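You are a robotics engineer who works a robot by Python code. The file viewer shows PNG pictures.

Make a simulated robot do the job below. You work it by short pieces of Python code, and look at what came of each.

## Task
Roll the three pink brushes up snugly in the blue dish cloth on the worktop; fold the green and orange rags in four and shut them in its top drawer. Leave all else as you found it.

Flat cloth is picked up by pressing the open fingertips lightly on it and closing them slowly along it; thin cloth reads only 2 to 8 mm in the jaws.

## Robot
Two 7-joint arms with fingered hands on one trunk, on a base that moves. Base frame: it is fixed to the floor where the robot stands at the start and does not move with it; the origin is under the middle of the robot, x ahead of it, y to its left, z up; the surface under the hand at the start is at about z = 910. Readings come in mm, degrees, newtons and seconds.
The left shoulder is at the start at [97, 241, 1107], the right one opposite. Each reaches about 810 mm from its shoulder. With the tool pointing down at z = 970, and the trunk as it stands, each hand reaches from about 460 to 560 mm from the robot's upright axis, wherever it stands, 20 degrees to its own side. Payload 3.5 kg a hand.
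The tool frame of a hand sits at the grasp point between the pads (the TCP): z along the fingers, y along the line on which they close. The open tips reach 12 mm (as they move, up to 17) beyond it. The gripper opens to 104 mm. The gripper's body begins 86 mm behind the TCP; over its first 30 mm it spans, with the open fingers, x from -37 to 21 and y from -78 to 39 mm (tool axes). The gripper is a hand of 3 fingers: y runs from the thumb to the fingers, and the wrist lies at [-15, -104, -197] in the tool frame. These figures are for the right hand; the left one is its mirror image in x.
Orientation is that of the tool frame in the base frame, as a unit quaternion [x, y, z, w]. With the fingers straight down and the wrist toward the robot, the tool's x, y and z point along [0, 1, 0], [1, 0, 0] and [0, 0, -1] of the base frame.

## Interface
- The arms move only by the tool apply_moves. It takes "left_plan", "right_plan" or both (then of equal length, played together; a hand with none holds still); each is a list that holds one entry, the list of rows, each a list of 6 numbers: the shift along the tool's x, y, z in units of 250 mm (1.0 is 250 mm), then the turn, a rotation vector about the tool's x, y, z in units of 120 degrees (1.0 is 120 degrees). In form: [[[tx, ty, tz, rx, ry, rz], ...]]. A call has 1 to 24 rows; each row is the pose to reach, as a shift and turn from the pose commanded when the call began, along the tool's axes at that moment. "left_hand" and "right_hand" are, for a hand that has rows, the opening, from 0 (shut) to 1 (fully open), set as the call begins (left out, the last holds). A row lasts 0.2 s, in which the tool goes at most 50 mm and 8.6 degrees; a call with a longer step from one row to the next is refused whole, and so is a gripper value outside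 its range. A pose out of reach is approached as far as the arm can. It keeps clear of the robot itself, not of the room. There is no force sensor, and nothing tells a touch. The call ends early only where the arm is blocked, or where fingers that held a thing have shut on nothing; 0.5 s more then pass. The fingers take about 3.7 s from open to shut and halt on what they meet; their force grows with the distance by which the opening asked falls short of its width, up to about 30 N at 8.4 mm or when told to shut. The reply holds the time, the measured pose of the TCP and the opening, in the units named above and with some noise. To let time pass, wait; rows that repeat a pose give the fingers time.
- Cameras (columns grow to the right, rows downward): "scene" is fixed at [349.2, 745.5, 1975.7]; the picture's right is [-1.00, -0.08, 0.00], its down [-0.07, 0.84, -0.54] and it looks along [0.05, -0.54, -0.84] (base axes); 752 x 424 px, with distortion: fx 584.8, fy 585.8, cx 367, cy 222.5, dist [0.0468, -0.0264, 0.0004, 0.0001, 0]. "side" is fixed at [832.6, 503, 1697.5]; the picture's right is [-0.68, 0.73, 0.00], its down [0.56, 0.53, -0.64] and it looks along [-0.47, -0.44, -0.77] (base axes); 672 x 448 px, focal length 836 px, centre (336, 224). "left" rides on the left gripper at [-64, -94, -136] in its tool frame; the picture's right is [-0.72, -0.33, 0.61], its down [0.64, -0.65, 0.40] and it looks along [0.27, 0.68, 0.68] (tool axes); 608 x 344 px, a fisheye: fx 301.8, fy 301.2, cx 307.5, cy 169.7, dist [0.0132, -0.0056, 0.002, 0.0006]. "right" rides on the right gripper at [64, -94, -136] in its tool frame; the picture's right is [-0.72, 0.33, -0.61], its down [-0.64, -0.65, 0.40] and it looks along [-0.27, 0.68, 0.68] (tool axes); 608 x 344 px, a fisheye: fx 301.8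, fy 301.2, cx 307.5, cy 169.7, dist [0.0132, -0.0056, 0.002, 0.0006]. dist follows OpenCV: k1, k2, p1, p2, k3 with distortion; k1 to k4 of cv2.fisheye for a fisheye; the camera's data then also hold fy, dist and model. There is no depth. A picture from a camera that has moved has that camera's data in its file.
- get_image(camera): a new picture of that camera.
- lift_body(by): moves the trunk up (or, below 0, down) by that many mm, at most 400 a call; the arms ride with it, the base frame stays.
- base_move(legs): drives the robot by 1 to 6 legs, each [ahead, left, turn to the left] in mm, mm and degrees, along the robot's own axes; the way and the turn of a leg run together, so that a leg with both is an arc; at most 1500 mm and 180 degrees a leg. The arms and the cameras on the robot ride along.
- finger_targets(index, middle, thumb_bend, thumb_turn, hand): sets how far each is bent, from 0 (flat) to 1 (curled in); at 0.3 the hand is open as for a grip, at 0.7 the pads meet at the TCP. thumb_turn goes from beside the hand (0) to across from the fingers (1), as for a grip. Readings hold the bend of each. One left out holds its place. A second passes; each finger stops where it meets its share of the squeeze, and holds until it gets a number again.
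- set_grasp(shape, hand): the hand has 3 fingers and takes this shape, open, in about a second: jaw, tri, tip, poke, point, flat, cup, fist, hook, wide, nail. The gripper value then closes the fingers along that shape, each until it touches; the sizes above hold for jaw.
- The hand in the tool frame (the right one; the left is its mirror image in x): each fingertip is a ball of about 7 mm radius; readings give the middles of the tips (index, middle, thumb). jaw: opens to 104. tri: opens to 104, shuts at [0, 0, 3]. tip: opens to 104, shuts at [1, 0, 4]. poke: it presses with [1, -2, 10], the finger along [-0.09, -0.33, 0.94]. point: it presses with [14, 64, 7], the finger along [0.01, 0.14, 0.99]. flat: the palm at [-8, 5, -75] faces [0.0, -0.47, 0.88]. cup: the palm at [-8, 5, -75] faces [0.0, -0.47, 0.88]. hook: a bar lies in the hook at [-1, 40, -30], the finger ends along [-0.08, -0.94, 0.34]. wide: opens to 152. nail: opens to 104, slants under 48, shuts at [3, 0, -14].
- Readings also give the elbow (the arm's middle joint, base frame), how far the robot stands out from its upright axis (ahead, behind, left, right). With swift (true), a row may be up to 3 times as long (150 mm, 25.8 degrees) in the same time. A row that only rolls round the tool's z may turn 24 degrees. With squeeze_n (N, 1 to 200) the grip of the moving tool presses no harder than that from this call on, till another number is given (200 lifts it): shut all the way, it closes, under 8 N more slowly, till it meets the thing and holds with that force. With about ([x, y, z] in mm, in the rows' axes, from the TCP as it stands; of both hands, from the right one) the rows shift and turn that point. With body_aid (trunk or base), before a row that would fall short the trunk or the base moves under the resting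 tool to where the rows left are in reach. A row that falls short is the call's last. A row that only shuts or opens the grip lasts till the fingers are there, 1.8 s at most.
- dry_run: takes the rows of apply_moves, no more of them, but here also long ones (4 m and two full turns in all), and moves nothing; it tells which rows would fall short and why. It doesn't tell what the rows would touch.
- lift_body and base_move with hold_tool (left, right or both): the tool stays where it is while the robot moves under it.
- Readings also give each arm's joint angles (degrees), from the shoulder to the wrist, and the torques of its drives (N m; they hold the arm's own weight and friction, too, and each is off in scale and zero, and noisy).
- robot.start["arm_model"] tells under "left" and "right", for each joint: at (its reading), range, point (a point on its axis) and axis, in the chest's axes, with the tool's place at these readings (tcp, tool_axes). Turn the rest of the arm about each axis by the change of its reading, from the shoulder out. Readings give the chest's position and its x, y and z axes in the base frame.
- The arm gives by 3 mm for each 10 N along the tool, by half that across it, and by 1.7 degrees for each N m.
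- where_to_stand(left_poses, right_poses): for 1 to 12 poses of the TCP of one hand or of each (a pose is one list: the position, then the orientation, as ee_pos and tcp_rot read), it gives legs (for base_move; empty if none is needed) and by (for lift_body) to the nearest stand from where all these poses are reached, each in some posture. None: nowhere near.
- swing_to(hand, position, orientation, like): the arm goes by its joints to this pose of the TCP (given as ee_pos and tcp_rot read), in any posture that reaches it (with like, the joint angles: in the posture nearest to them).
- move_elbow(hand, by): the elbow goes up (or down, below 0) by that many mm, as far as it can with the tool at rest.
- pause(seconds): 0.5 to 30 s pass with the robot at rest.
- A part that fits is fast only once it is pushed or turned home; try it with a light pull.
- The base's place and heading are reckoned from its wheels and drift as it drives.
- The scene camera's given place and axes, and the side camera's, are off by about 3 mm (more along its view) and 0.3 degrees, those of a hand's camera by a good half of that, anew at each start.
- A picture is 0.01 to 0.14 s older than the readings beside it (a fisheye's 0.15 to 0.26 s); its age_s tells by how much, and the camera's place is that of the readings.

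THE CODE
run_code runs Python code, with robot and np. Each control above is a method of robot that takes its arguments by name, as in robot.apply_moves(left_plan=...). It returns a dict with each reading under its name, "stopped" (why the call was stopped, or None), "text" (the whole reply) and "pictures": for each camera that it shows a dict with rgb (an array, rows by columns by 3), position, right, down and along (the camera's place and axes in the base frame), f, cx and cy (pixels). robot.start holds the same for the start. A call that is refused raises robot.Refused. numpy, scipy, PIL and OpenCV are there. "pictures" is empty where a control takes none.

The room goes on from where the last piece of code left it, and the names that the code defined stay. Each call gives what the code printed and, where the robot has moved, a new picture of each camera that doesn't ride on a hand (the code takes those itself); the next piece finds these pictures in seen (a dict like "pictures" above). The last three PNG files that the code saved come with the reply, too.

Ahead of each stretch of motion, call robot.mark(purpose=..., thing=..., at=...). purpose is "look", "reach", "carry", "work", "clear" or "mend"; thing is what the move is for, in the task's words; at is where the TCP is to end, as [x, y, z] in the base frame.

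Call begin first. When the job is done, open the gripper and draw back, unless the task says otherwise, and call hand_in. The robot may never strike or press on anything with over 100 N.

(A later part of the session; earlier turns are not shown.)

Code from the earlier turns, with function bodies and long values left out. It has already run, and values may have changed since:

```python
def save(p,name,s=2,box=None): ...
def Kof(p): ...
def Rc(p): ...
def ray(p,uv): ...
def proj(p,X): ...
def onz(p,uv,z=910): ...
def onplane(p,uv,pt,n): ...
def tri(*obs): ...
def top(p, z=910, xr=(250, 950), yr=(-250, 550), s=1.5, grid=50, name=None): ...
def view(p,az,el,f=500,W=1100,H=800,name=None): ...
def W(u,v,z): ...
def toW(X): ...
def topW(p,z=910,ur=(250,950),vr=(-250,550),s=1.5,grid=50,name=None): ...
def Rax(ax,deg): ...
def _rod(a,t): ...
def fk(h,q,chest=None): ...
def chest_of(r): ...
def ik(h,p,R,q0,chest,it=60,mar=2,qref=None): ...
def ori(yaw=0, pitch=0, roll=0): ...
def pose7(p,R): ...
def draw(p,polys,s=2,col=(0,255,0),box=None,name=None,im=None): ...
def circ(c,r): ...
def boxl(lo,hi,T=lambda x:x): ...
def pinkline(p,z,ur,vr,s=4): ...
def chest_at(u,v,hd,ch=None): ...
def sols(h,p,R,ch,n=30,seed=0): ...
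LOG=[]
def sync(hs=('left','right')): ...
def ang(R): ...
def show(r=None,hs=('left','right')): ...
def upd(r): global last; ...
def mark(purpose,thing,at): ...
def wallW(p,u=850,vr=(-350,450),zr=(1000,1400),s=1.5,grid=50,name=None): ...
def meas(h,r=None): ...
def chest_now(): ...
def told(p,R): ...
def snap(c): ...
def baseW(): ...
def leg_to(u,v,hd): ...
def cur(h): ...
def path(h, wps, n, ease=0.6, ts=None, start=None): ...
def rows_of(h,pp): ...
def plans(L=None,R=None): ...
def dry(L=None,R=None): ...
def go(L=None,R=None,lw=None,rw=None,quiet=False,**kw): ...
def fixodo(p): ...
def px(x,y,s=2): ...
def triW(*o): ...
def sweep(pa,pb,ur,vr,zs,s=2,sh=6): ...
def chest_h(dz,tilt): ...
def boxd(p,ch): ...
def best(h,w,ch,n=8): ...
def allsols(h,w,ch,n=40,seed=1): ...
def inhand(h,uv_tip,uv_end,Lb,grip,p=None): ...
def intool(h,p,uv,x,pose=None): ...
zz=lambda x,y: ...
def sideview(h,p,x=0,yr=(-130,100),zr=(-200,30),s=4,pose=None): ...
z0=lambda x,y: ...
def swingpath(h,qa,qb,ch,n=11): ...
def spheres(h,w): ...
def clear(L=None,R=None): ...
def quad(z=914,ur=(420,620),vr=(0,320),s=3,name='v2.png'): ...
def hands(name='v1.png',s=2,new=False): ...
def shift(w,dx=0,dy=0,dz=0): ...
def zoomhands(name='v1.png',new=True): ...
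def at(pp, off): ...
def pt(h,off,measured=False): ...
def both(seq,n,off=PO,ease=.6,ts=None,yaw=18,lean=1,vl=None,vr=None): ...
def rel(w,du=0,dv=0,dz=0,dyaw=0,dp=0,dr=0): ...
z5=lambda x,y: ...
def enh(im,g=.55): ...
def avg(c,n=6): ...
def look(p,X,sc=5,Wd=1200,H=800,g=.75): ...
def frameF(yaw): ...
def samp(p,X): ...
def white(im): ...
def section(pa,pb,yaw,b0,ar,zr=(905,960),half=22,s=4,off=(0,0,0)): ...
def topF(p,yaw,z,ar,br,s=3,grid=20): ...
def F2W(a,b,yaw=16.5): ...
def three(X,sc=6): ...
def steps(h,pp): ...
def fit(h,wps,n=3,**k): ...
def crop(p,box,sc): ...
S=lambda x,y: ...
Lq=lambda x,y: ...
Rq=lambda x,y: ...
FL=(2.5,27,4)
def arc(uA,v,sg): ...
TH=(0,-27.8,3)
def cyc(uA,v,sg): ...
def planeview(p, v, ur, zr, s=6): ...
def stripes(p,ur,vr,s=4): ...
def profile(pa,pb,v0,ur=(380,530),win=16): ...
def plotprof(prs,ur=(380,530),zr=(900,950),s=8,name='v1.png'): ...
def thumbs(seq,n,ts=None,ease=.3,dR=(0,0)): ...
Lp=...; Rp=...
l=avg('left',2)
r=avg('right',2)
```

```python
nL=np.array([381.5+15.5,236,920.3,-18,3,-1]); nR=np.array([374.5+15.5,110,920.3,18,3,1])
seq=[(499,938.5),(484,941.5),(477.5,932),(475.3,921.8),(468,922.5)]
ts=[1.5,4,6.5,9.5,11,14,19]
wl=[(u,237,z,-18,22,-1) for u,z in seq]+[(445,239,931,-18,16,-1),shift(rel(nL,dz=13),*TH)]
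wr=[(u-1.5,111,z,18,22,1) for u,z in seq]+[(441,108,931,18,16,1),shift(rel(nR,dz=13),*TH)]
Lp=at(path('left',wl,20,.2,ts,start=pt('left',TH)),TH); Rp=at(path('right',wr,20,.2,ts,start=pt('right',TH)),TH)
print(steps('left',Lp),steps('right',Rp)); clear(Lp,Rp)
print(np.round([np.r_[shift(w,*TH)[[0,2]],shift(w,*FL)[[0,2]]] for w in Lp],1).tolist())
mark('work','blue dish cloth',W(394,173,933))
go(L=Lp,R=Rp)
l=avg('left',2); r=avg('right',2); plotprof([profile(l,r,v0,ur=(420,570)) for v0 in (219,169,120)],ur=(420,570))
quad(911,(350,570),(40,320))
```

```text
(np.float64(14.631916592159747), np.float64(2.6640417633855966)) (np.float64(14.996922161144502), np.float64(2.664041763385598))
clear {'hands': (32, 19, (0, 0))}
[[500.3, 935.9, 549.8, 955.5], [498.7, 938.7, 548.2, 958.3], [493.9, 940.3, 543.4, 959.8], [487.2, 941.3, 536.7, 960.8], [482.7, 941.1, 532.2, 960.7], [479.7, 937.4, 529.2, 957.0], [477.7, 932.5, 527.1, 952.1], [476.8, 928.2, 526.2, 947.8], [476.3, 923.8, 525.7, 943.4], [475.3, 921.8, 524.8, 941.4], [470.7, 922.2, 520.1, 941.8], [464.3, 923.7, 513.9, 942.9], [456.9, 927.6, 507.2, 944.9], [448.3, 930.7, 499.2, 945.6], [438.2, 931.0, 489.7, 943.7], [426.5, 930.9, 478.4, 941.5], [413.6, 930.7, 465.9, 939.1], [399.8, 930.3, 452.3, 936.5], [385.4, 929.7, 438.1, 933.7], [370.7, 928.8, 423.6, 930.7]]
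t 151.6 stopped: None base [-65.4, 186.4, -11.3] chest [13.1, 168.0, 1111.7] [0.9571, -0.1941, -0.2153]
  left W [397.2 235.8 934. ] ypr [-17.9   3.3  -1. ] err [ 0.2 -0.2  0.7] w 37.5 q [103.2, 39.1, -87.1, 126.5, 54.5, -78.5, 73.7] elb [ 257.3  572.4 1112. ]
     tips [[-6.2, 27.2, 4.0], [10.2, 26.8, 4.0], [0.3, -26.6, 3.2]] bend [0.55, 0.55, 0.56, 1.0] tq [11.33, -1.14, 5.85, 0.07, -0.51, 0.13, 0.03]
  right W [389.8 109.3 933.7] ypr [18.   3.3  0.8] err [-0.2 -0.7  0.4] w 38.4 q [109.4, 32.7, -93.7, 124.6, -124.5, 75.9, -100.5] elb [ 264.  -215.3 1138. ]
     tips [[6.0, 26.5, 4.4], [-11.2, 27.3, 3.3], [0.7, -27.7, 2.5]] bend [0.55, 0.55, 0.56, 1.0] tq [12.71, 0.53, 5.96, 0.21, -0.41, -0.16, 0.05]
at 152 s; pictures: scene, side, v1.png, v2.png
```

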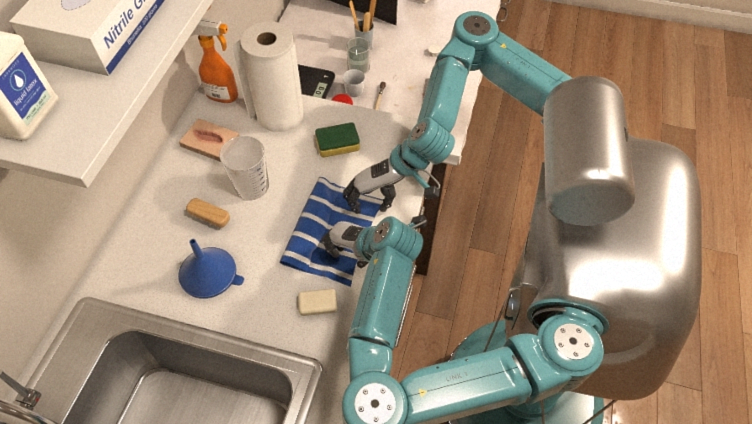

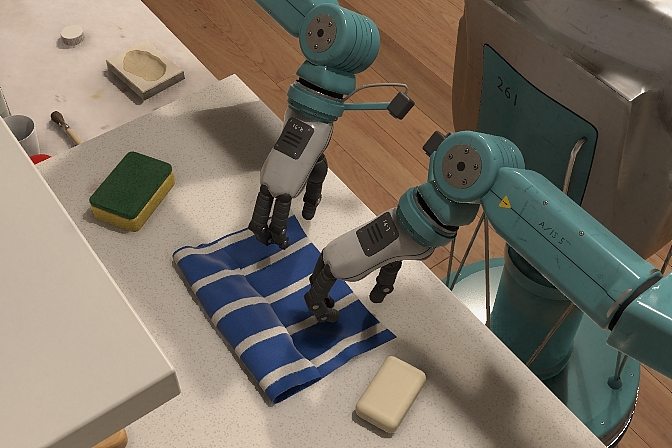

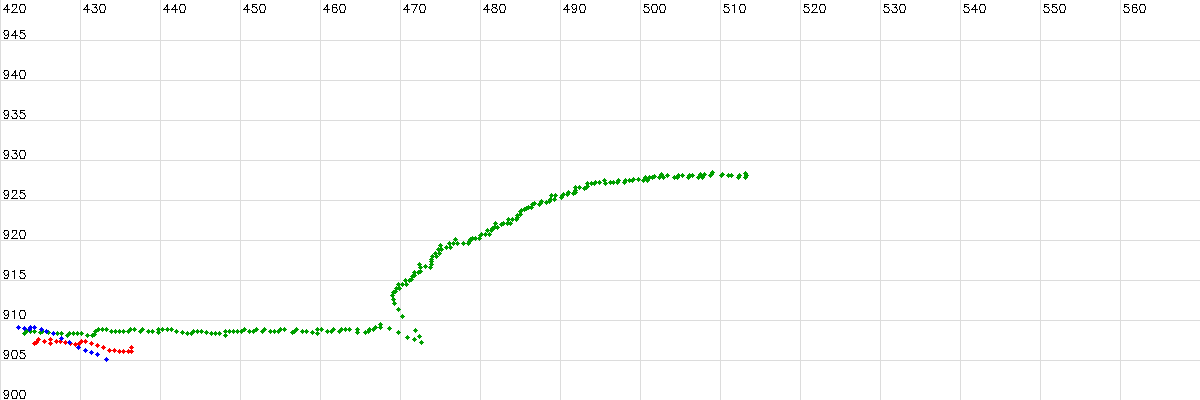

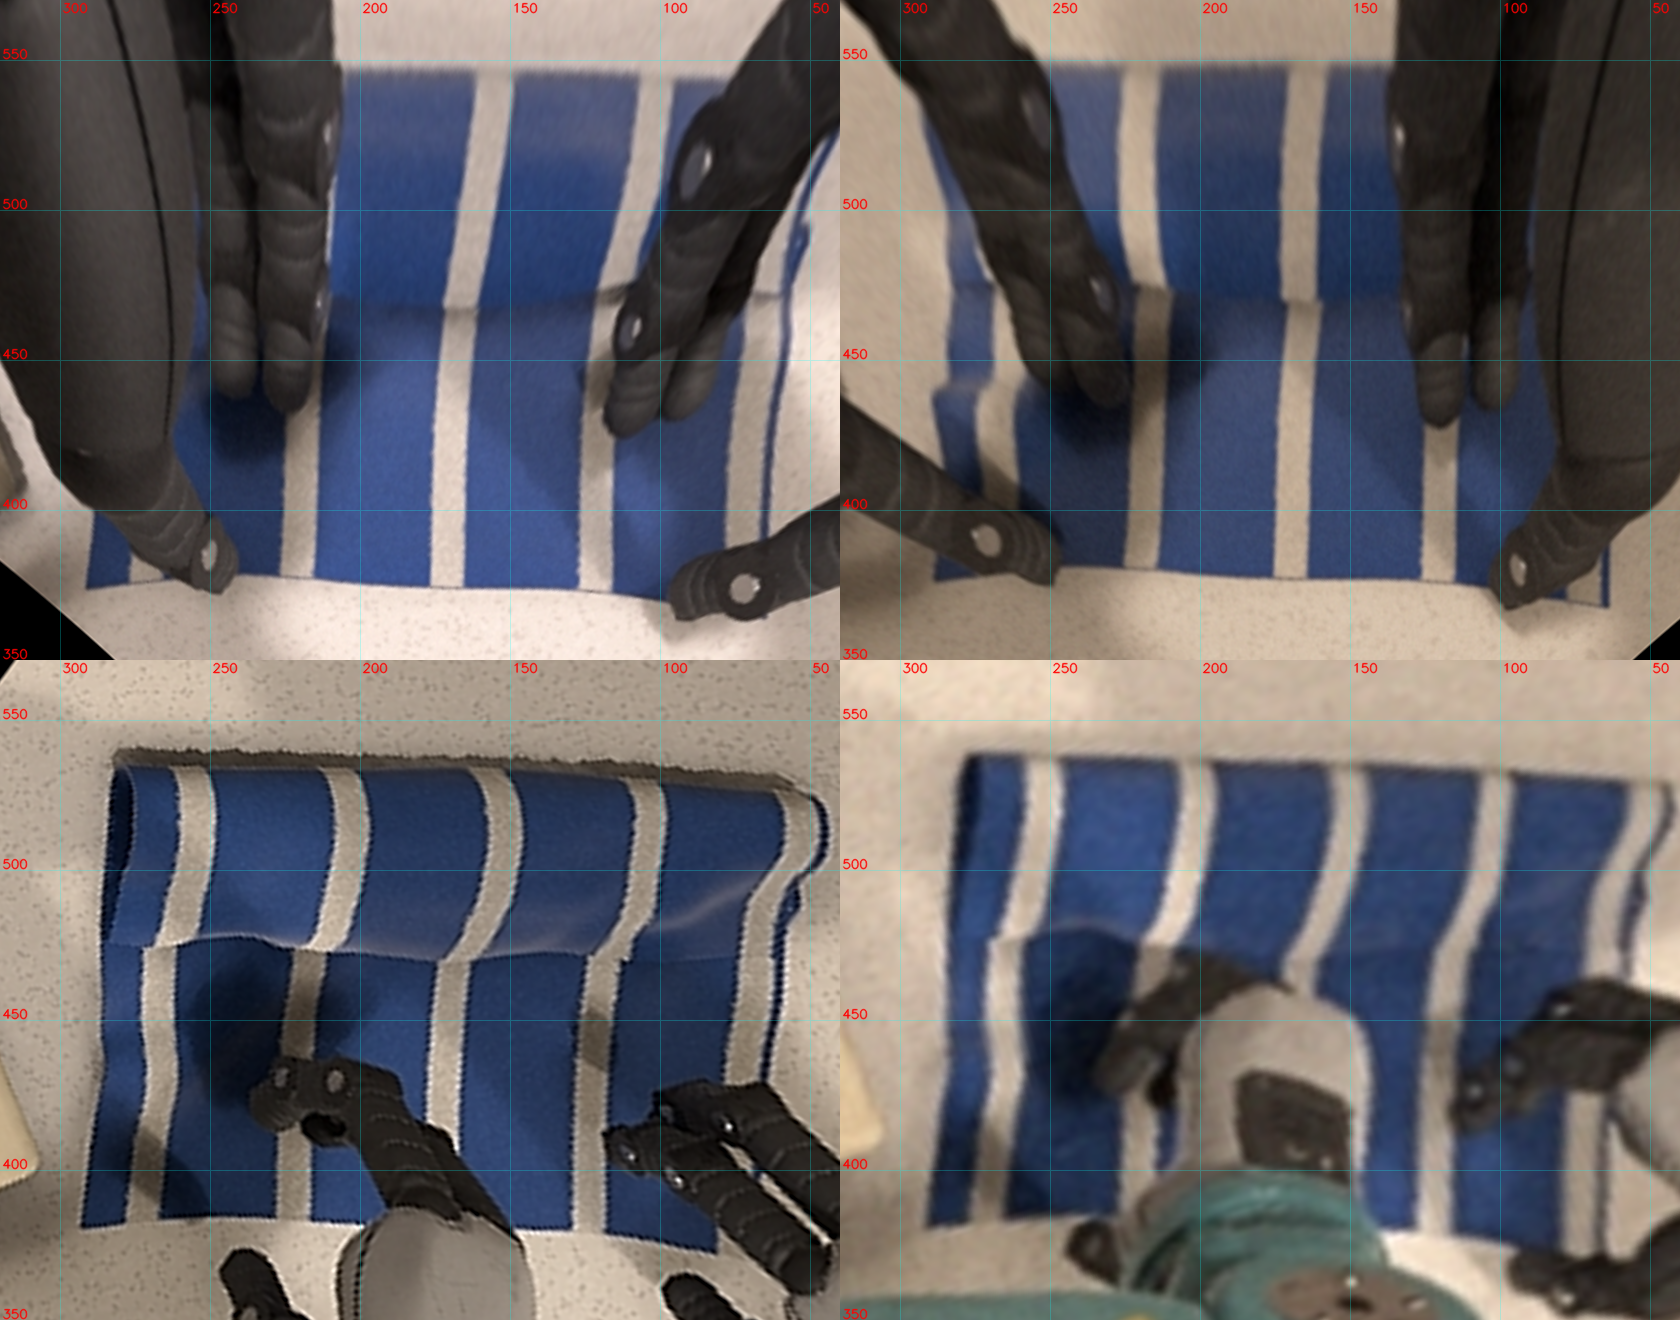

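```python
nL=np.array([396,236,920.3,-18,3,-1]); nR=np.array([389.5,110,920.3,18,3,1])
mark('reach','blue dish cloth',W(393,173,920))
go(L=path('left',[nL],5),R=path('right',[nR],5),lw=33,rw=33)
hands('v2.png',new=True)
```

```text
t 153.1 stopped: None base [-65.4, 186.4, -11.3] chest [12.3, 168.2, 1111.9] [0.9573, -0.1941, -0.2144]
  left W [396.3 235.5 923.3] ypr [-17.9   3.2  -0.9] err [ 0.3 -0.5  3. ] w 34.5 q [101.7, 39.1, -87.8, 126.6, 52.5, -77.9, 74.1] elb [ 257.3  572.4 1105. ]
     tips [[-5.7, 23.8, 4.0], [11.0, 23.8, 4.4], [-0.3, -23.9, 3.6]] bend [0.57, 0.57, 0.57, 1.0] tq [9.16, -2.12, 3.85, 0.05, 0.0, -0.05, -0.08]
  right W [389.2 110.2 923.3] ypr [18.   3.3  0.9] err [-0.3  0.2  3. ] w 30.9 q [108.1, 32.5, -94.6, 124.6, -126.5, 75.4, -99.9] elb [ 264.8 -214.2 1132. ]
     tips [[6.3, 23.7, 4.7], [-11.9, 22.6, 4.6], [0.0, -22.2, 3.0]] bend [0.57, 0.57, 0.59, 1.0] tq [9.85, 0.08, 3.92, 0.81, 0.34, -0.05, -0.01]
at 153 s; pictures: scene, side, v2.png
```

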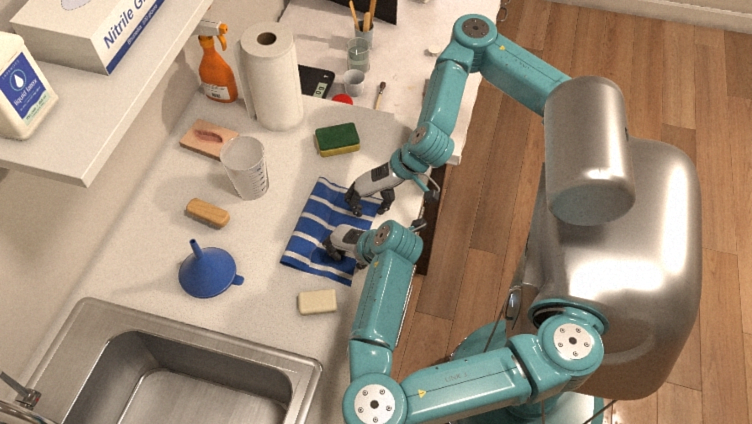

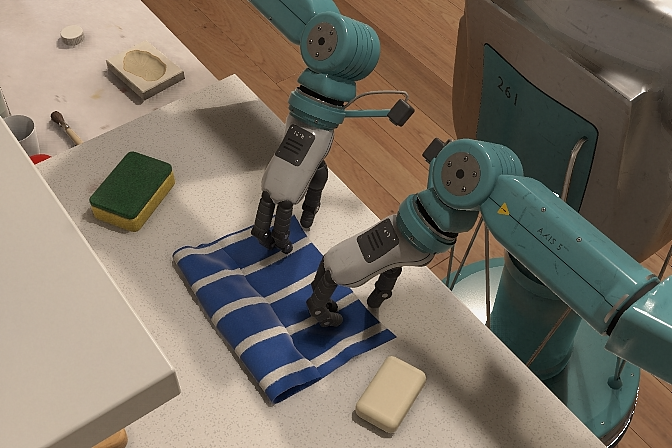

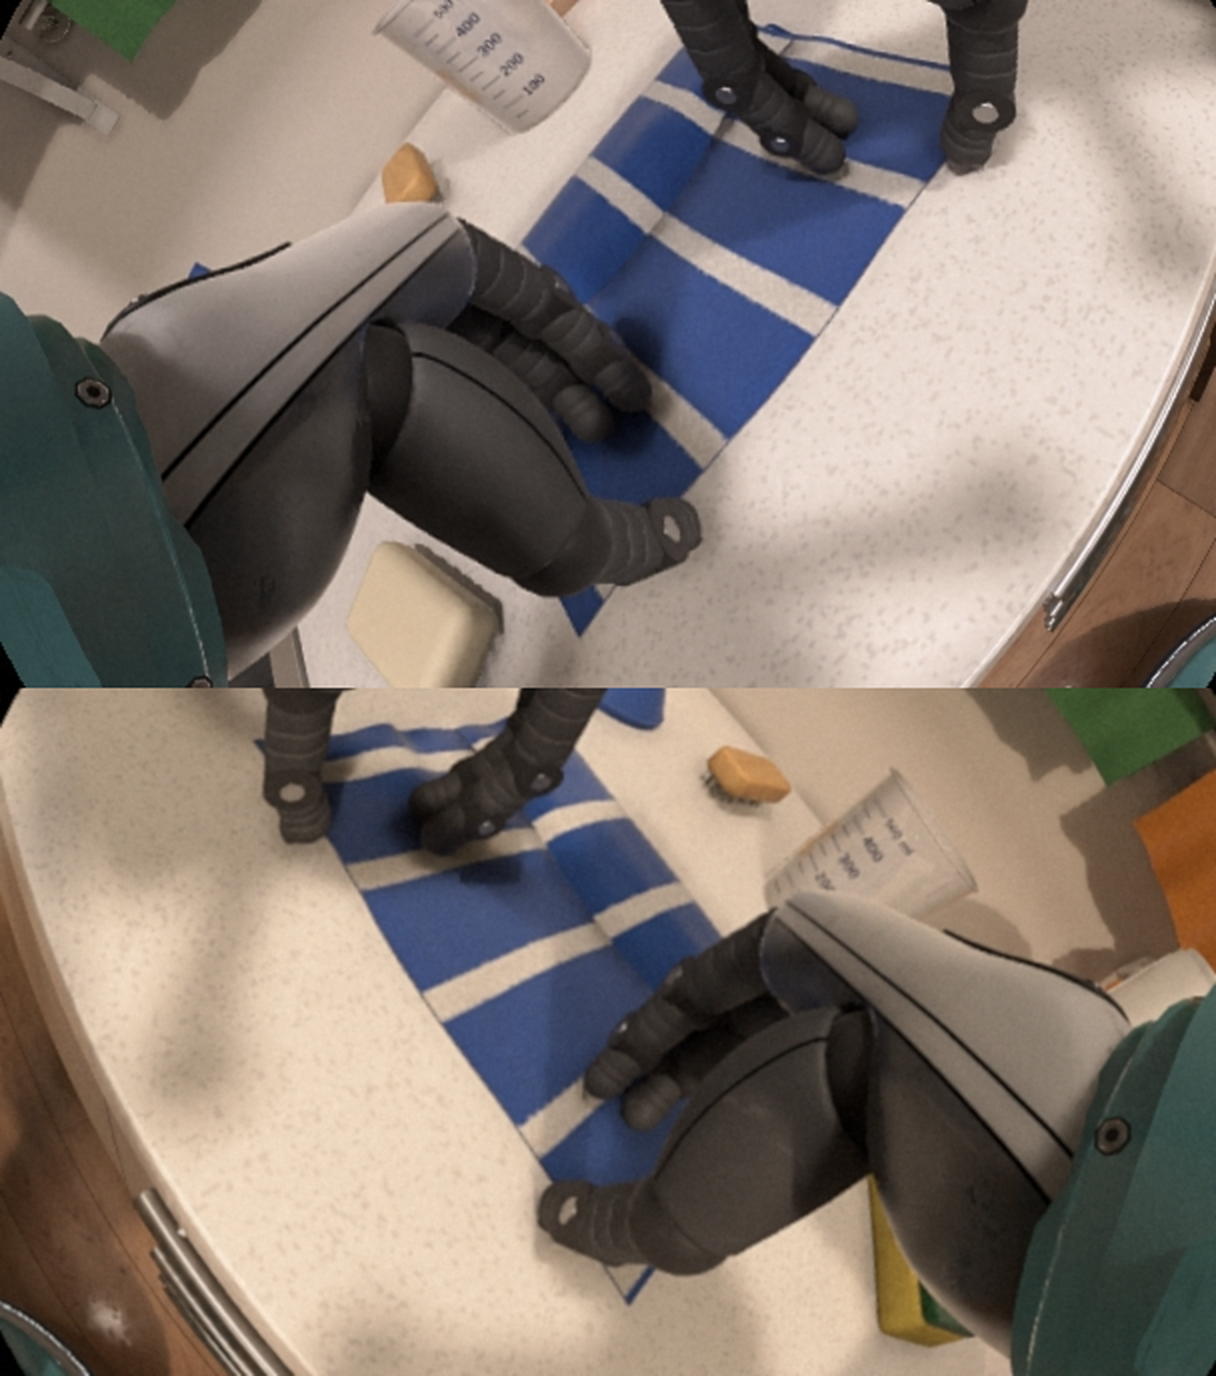

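```python
SH=[2,4,6,8,10,12,13,13]
Lp=np.array([rel(shift(nL,dy=s),du=-s*.8,dz=.3) for s in SH]); Rp=np.array([rel(shift(nR,dy=s),du=-s*.6,dz=.3) for s in SH])
clear(Lp,Rp)
go(L=Lp,R=Rp,lw=0,rw=0,squeeze_n=14)
hands('v1.png',new=True)
quad(911,(350,570),(40,320))
```

```text
clear {'hands': (23, 6, (0, 0))}
t 155.2 stopped: None base [-65.4, 186.4, -11.3] chest [12.3, 168.2, 1111.7] [0.9572, -0.1941, -0.2146]
  left W [397.  231.7 923.7] ypr [-18.    3.1  -1. ] err [-0.9 -0.3  2.4] w 0.0 q [101.7, 38.3, -87.7, 126.0, 52.8, -78.1, 74.2] elb [ 259.8  569.8 1105. ]
     tips [[-6.4, 1.6, 4.6], [11.4, -0.2, 3.9], [-0.1, -8.5, 4.1]] bend [0.7, 0.71, 0.7, 1.0] tq [9.91, -1.64, 4.23, -0.21, -0.38, -0.15, -0.05]
  right W [392.7 114.  922.9] ypr [18.2  3.1  0.9] err [-1.3 -0.   1.6] w 0.0 q [108.0, 31.7, -94.6, 123.4, -126.2, 75.1, -100.4] elb [ 267.2 -210.7 1131. ]
     tips [[6.5, 2.5, 4.2], [-11.2, -1.5, 3.6], [-1.3, -4.9, 2.9]] bend [0.7, 0.72, 0.7, 1.0] tq [11.12, -0.16, 4.95, 0.14, -0.45, -0.16, 0.13]
at 156 s; pictures: scene, side, v1.png, v2.png
```

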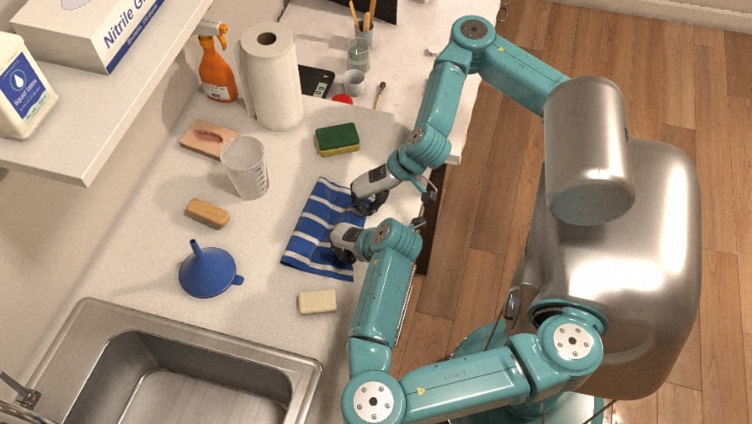

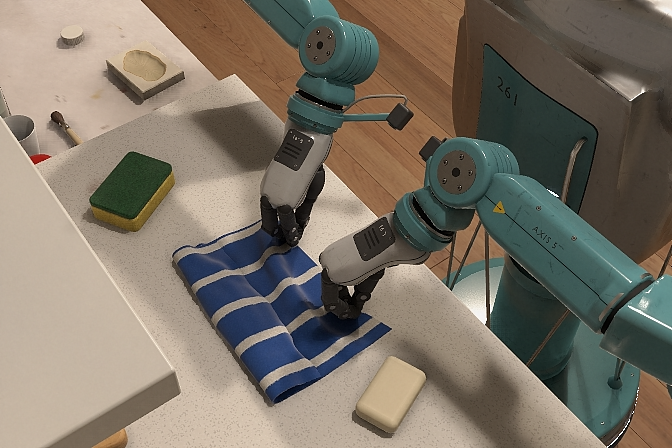

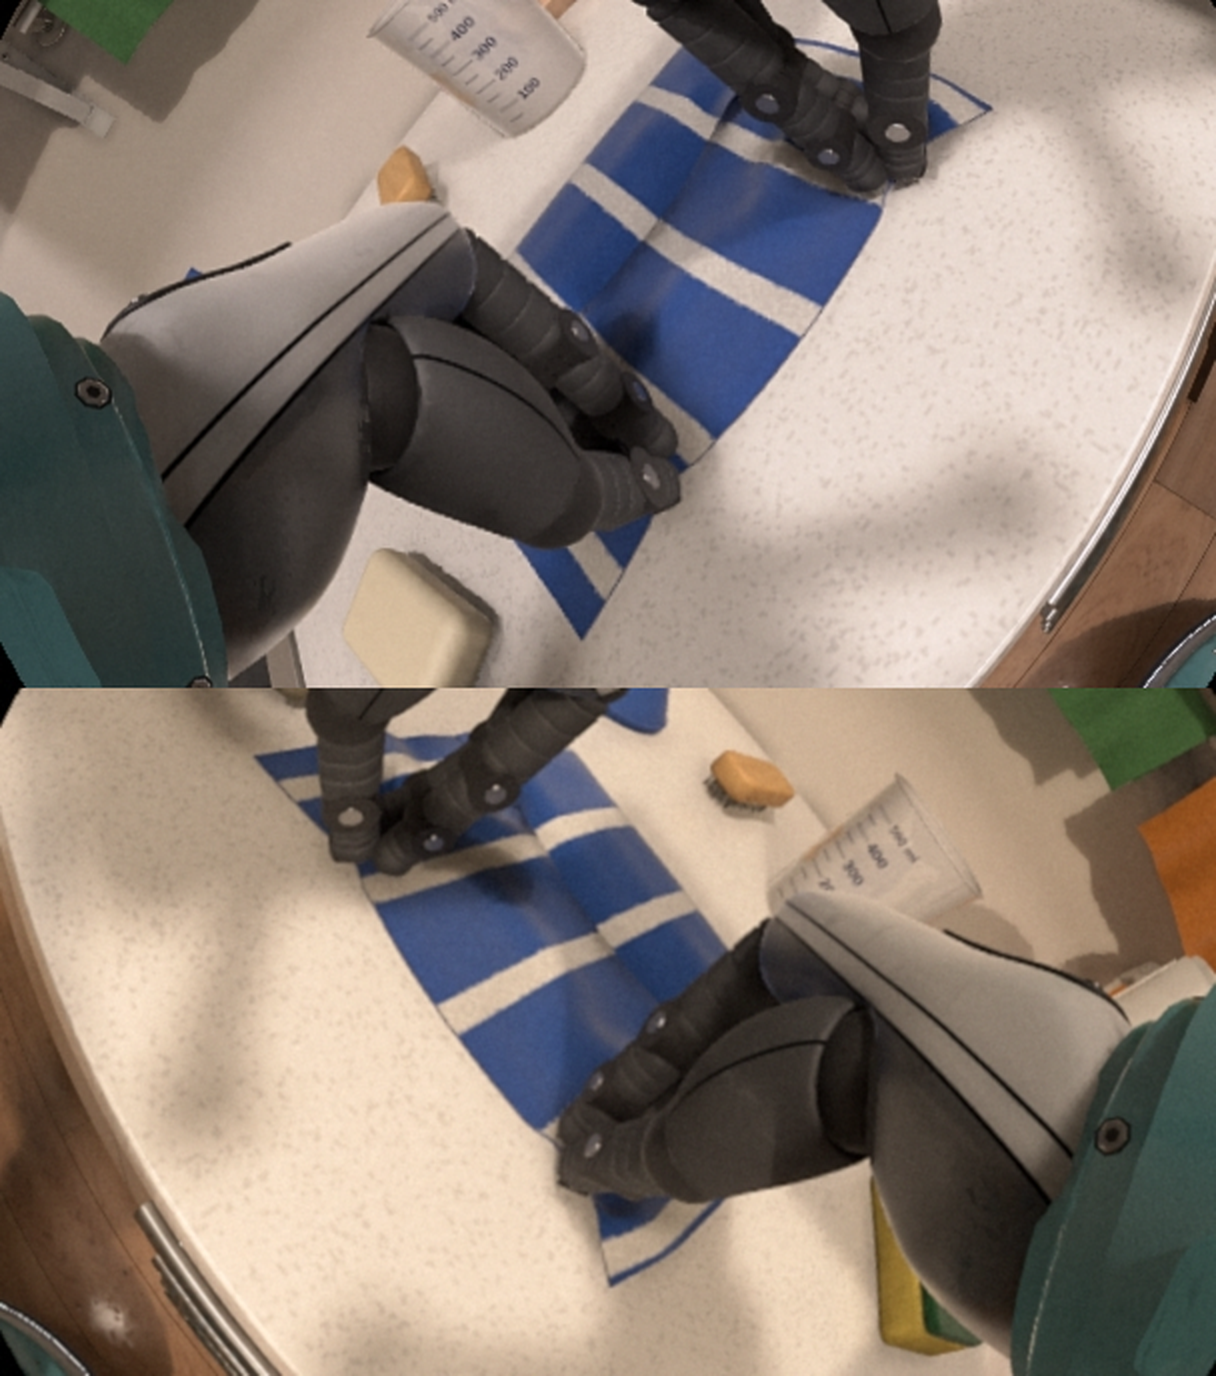

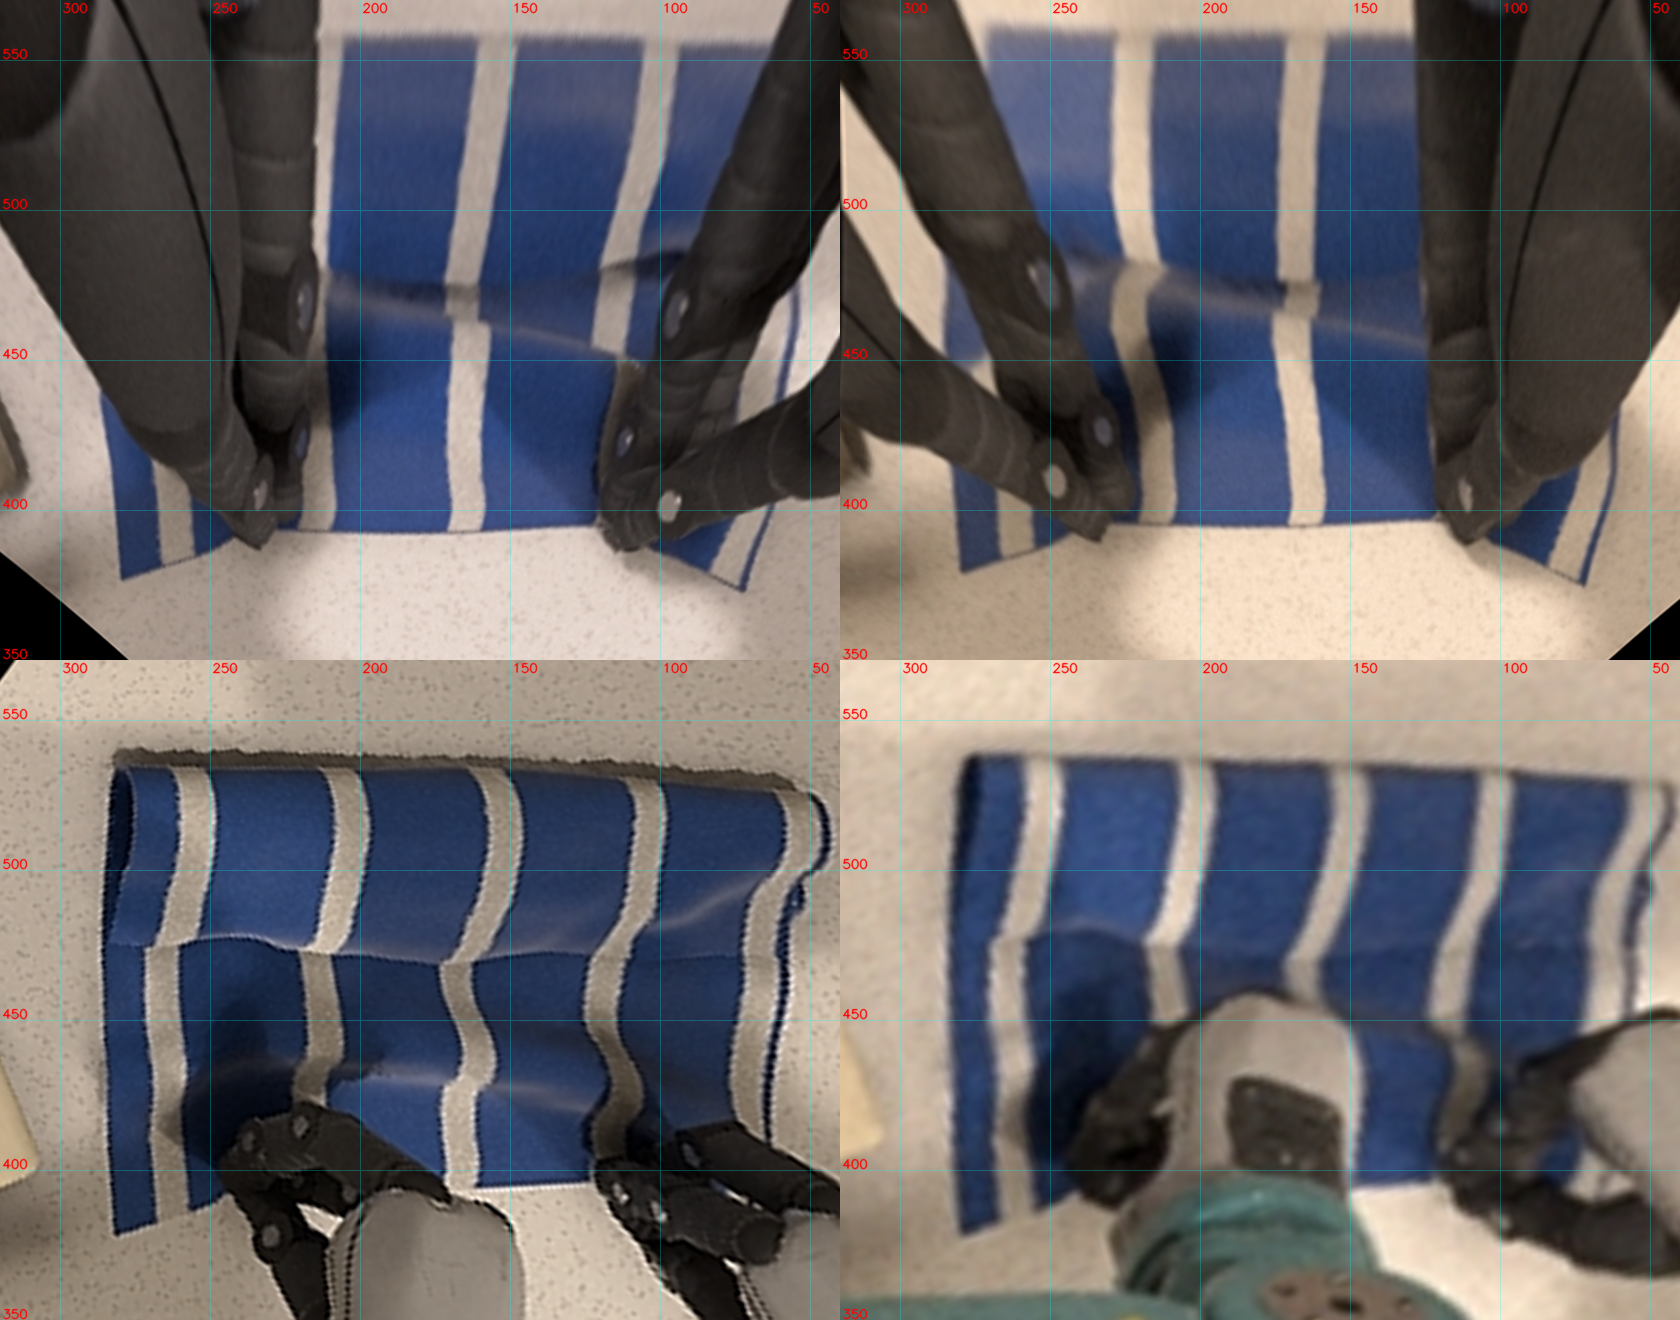

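```python
D=[];prev={}
for r_ in LOG:
    for h in ('left','right'):
        t=np.array(r_[h+'_fingertips'])
        for k in range(3):
            key=(h,k)
            if key in prev and np.allclose(prev[key],t[k]): continue
            prev[key]=t[k]; D.append((k,abs(t[k,1]) if k==2 else t[k,1],t[k,2],h=='left'))
D=np.array(D)
for k in range(3):
    print(['index','middle','thumb'][k])
    for lo,hi in ((-3,5),(5,9),(9,13),(13,18),(18,25),(25,30),(30,45),(45,65)):
        m=(D[:,0]==k)&(D[:,1]>=lo)&(D[:,1]<hi)
        if m.sum(): print('  y',lo,hi,'n',m.sum(),'z %.2f +- %.2f'%(D[m,2].mean(),D[m,2].std()/np.sqrt(m.sum())))
l=avg('left',2); r=avg('right',2); plotprof([profile(l,r,v0,ur=(380,530)) for v0 in (217,167)],ur=(380,530))
```

```text
index
  y -3 5 n 10 z 3.98 +- 0.09
  y 9 13 n 12 z 4.08 +- 0.11
  y 13 18 n 7 z 3.99 +- 0.15
  y 18 25 n 22 z 3.99 +- 0.10
  y 25 30 n 7 z 3.81 +- 0.19
  y 30 45 n 2 z 3.60 +- 0.07
  y 45 65 n 4 z 3.30 +- 0.28
middle
  y -3 5 n 11 z 4.26 +- 0.22
  y 9 13 n 13 z 3.87 +- 0.12
  y 13 18 n 8 z 3.84 +- 0.13
  y 18 25 n 18 z 4.18 +- 0.11
  y 25 30 n 8 z 3.78 +- 0.13
  y 30 45 n 3 z 4.07 +- 0.19
  y 45 65 n 3 z 4.00 +- 0.25
thumb
  y -3 5 n 2 z 2.95 +- 0.04
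  y 5 9 n 3 z 4.13 +- 0.12
  y 9 13 n 7 z 3.84 +- 0.18
  y 13 18 n 21 z 3.17 +- 0.13
  y 18 25 n 21 z 3.22 +- 0.08
  y 25 30 n 12 z 3.04 +- 0.07
  y 30 45 n 6 z 3.02 +- 0.17
  y 45 65 n 3 z 2.03 +- 0.12
at 156 s; pictures: v1.png
```

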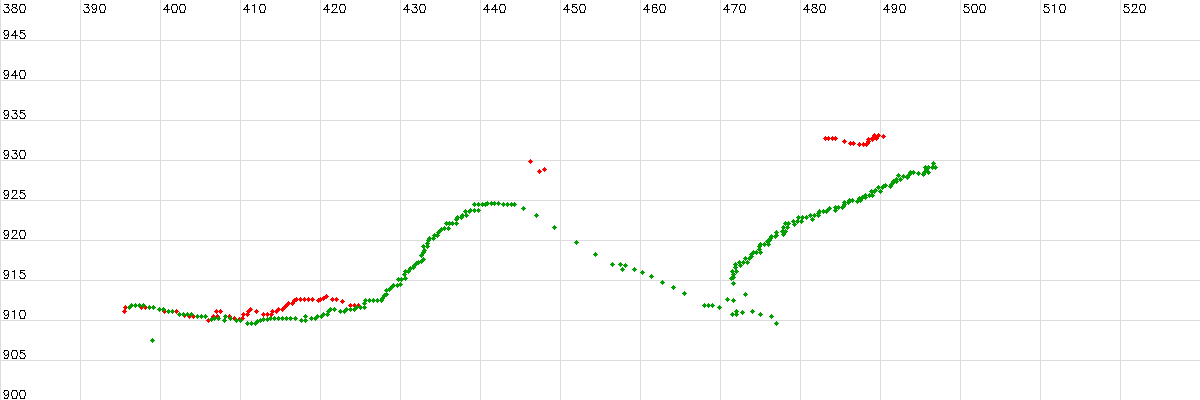

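```python
nL=np.array([406,235,920.0,-18,0.6,-1]); nR=np.array([403.5,111,920.0,18,0.6,1])
mark('mend','blue dish cloth',W(405,173,920))
go(L=path('left',[rel(nL,du=-6,dz=13,dv=-1),rel(nL,dz=12),nL],9,ts=[3,5.5,9],ease=.2),R=path('right',[rel(nR,du=-6,dz=13,dv=1),rel(nR,dz=12),nR],9,ts=[3,5.5,9],ease=.2),lw=28,rw=28)
hands('v1.png',new=True)
quad(911,(350,570),(40,320))
```

```text
t 157.9 stopped: None base [-65.4, 186.4, -11.3] chest [12.4, 168.2, 1111.7] [0.9572, -0.1941, -0.2146]
  left W [405.5 234.6 922.7] ypr [-18.    0.8  -1. ] err [-0.5 -0.4  2.7] w 28.5 q [102.9, 37.9, -88.3, 122.5, 56.3, -76.8, 71.4] elb [ 261.4  567.  1110. ]
     tips [[-6.7, 21.0, 4.2], [11.4, 21.1, 4.6], [-0.1, -22.6, 2.8]] bend [0.6, 0.59, 0.59, 1.0] tq [10.69, -1.16, 4.8, 0.02, -0.3, 0.18, -0.03]
  right W [403.  111.2 922.7] ypr [18.1  0.8  0.8] err [-0.5  0.2  2.7] w 26.4 q [109.1, 31.3, -95.1, 119.5, -122.1, 73.2, -103.8] elb [ 267.8 -208.5 1136. ]
     tips [[5.8, 20.8, 3.8], [-11.4, 21.5, 3.7], [-0.2, -21.4, 2.9]] bend [0.6, 0.59, 0.6, 1.0] tq [10.13, -0.39, 4.36, 0.26, -0.09, -0.13, 0.0]
at 158 s; pictures: scene, side, v1.png, v2.png
```

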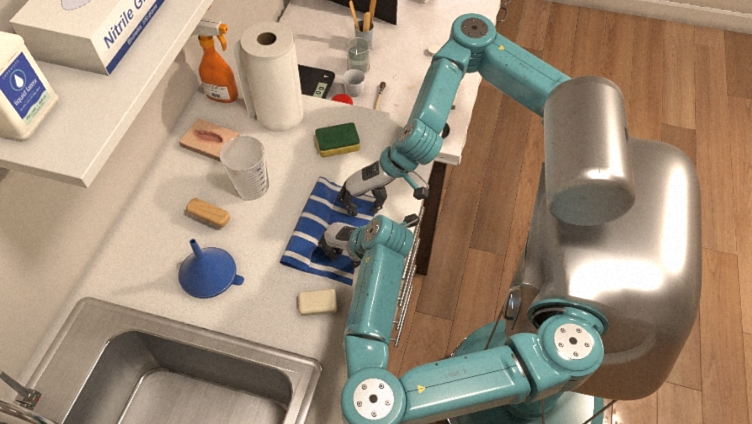

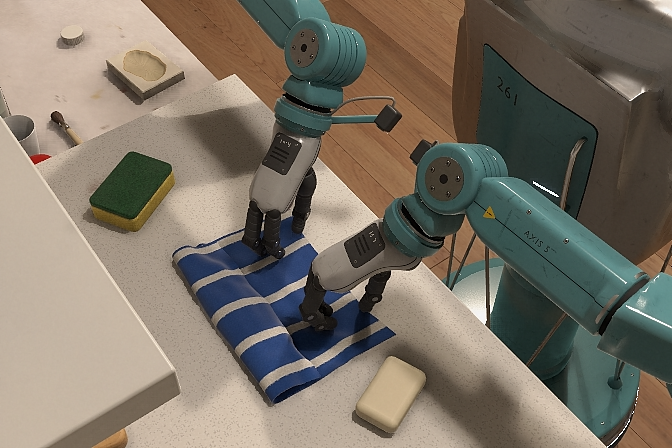

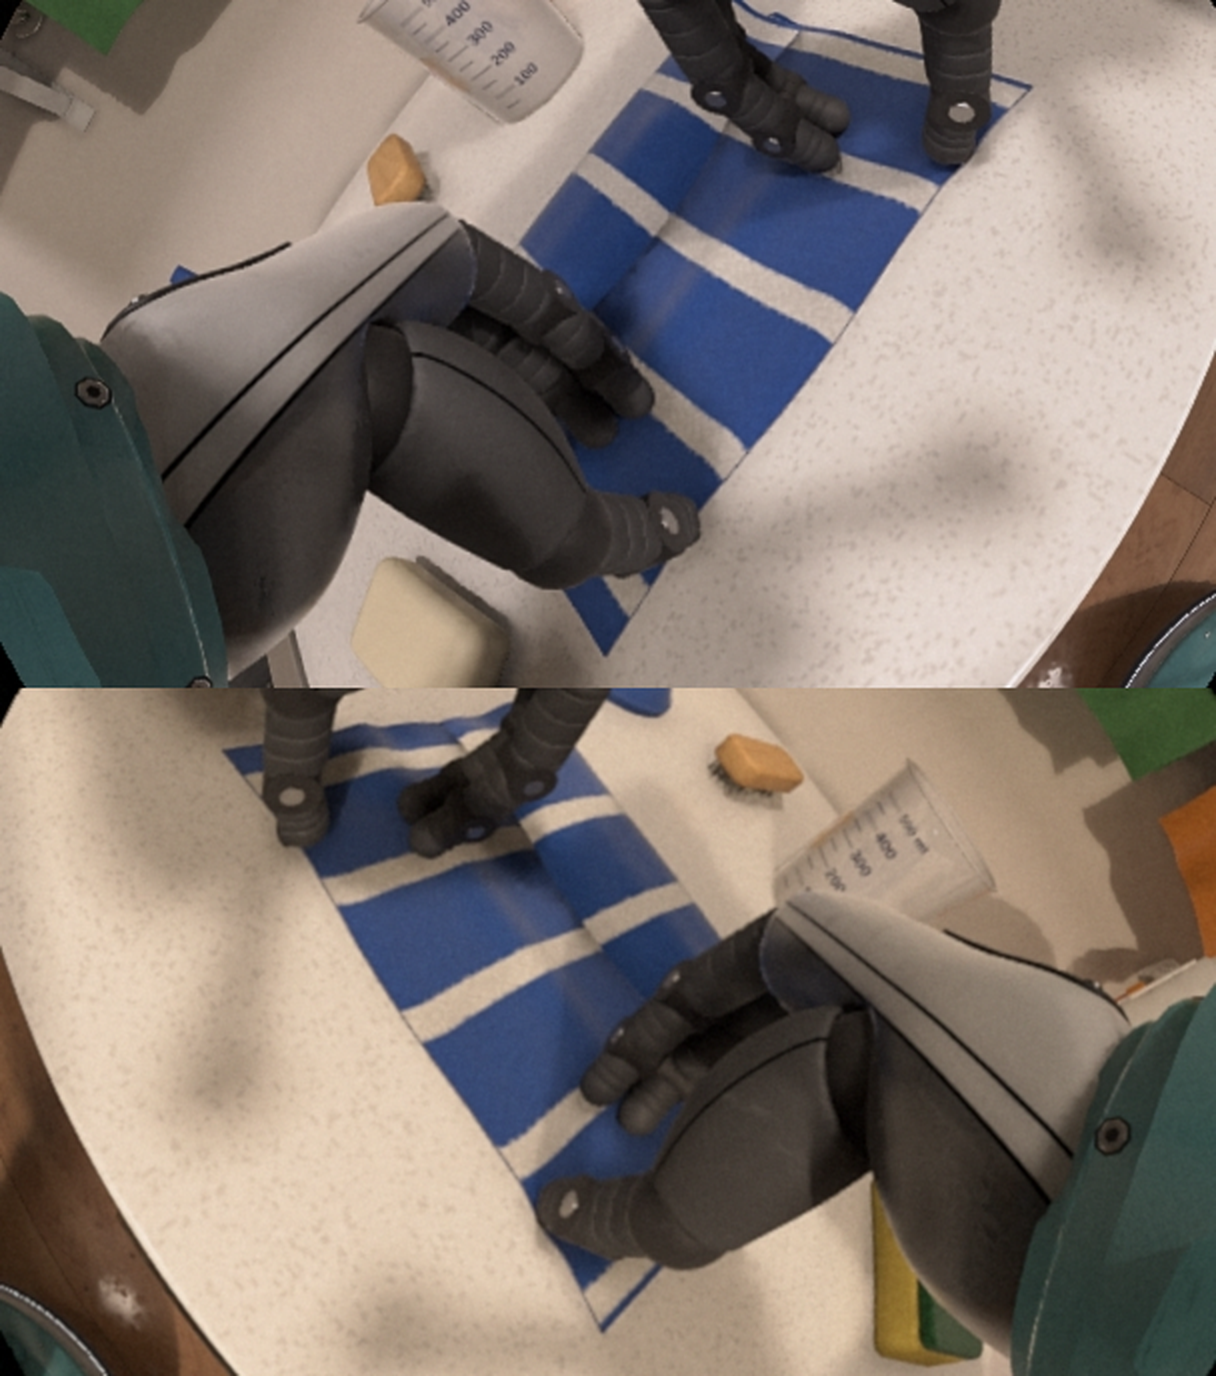

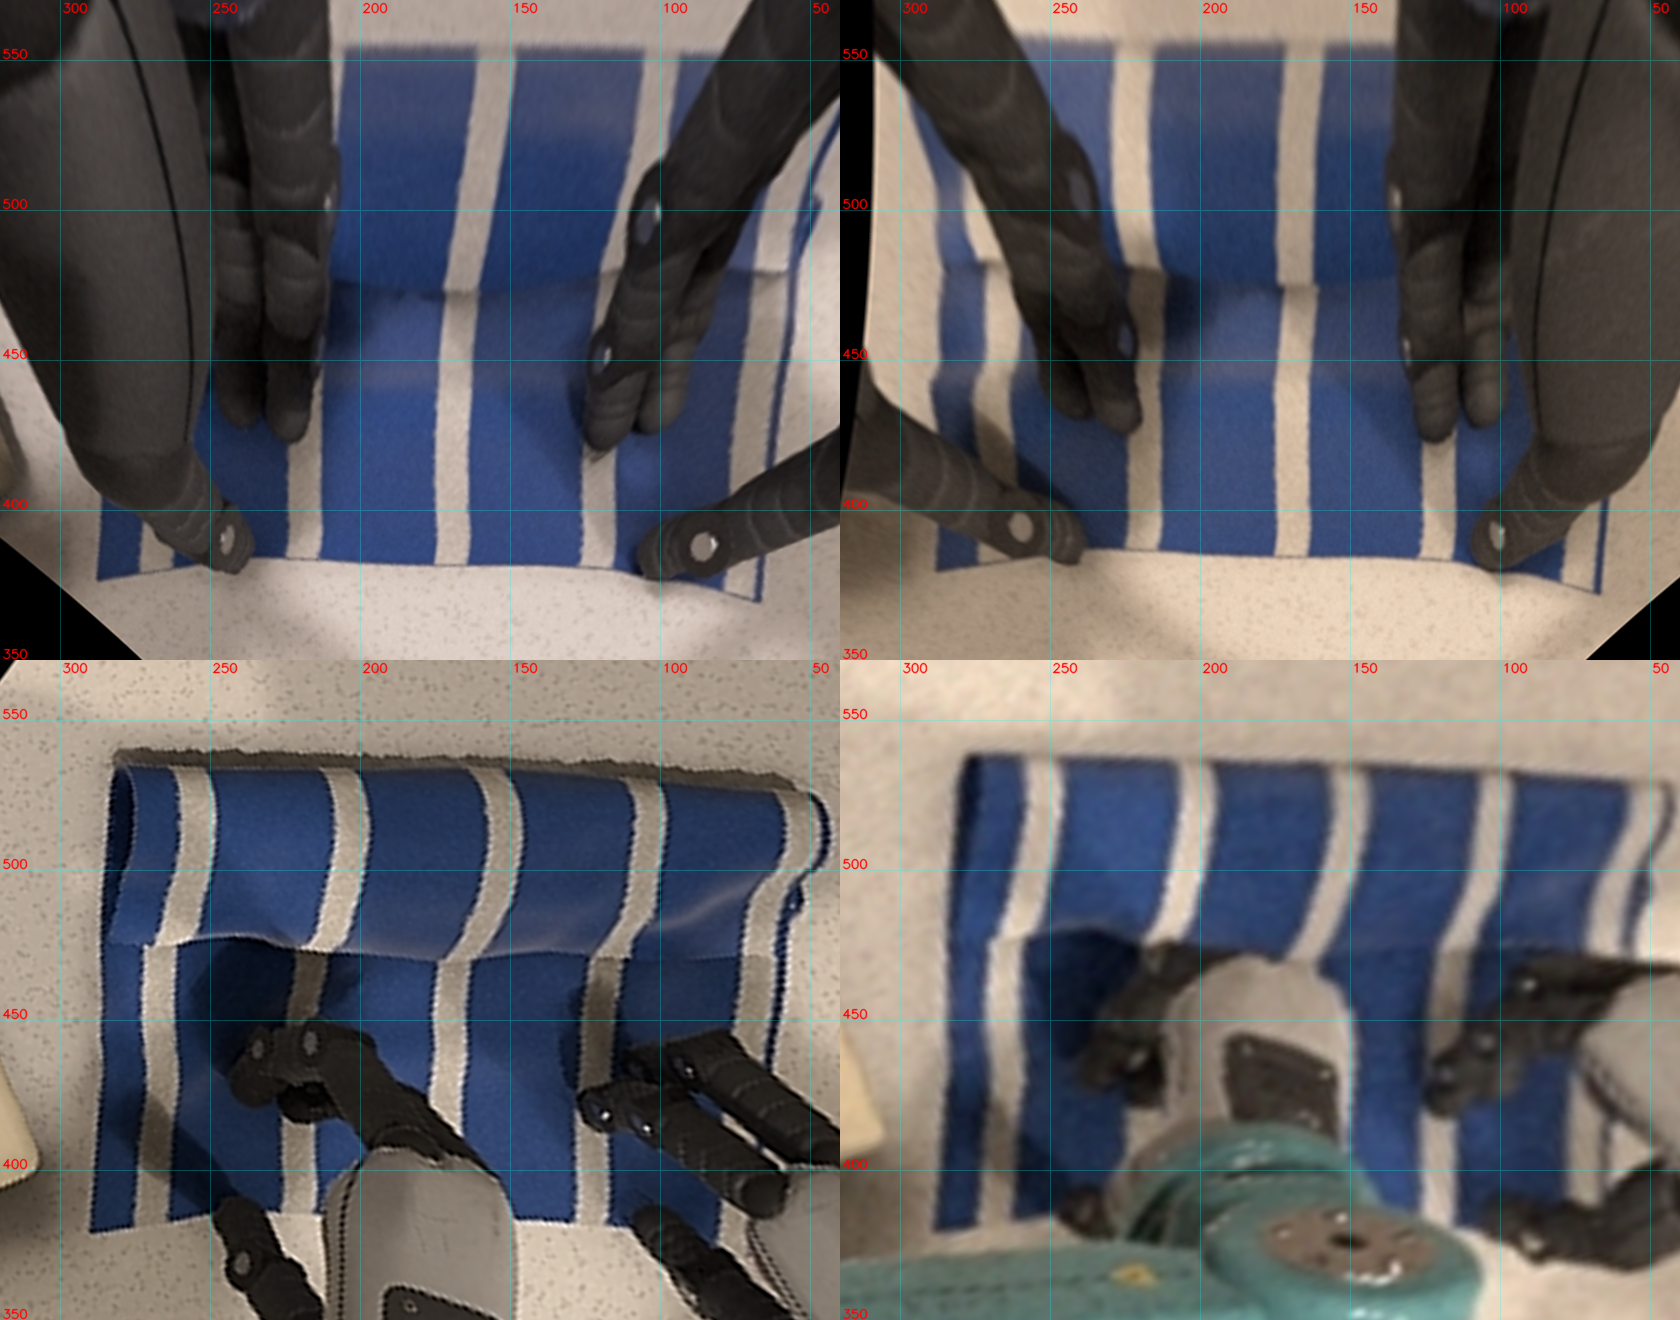

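```python
SH=[1.5,3,4.5,6,7.5,9,9]
Lp=np.array([rel(shift(nL,dy=s),du=-s*.8,dp=-.08*s) for s in SH]); Rp=np.array([rel(shift(nR,dy=s),du=-s*.6,dp=-.08*s) for s in SH])
clear(Lp,Rp)
mark('reach','blue dish cloth',W(406,173,920))
go(L=Lp,R=Rp,lw=0,rw=0,squeeze_n=14)
hands('v1.png',new=True)
quad(911,(350,570),(40,320))
```

```text
clear {'hands': (19, 5, (0, 0))}
t 159.8 stopped: None base [-65.4, 186.4, -11.3] chest [12.4, 168.3, 1111.6] [0.9572, -0.1941, -0.2147]
  left W [407.1 231.6 923.4] ypr [-18.    0.3  -0.8] err [-0.2 -0.6  3.3] w 0.0 q [103.1, 37.0, -88.2, 121.4, 57.1, -77.0, 71.0] elb [ 264.1  563.5 1111. ]
     tips [[-5.6, 4.1, 4.2], [10.7, 2.7, 4.4], [-0.5, -8.1, 3.4]] bend [0.68, 0.71, 0.7, 1.0] tq [9.39, -1.68, 3.92, 0.15, -0.12, -0.2, -0.03]
  right W [406.2 114.7 923.2] ypr [18.1  0.3  1. ] err [-0.4  1.   3.1] w 0.0 q [109.1, 30.5, -94.9, 118.0, -121.3, 73.0, -104.5] elb [ 269.  -204.2 1137. ]
     tips [[6.0, -1.5, 2.8], [-11.4, 4.3, 4.2], [-2.1, -6.8, 3.7]] bend [0.71, 0.71, 0.7, 1.0] tq [9.99, 0.48, 4.0, 0.45, -0.06, 0.41, 0.02]
at 160 s; pictures: scene, side, v1.png, v2.png
```

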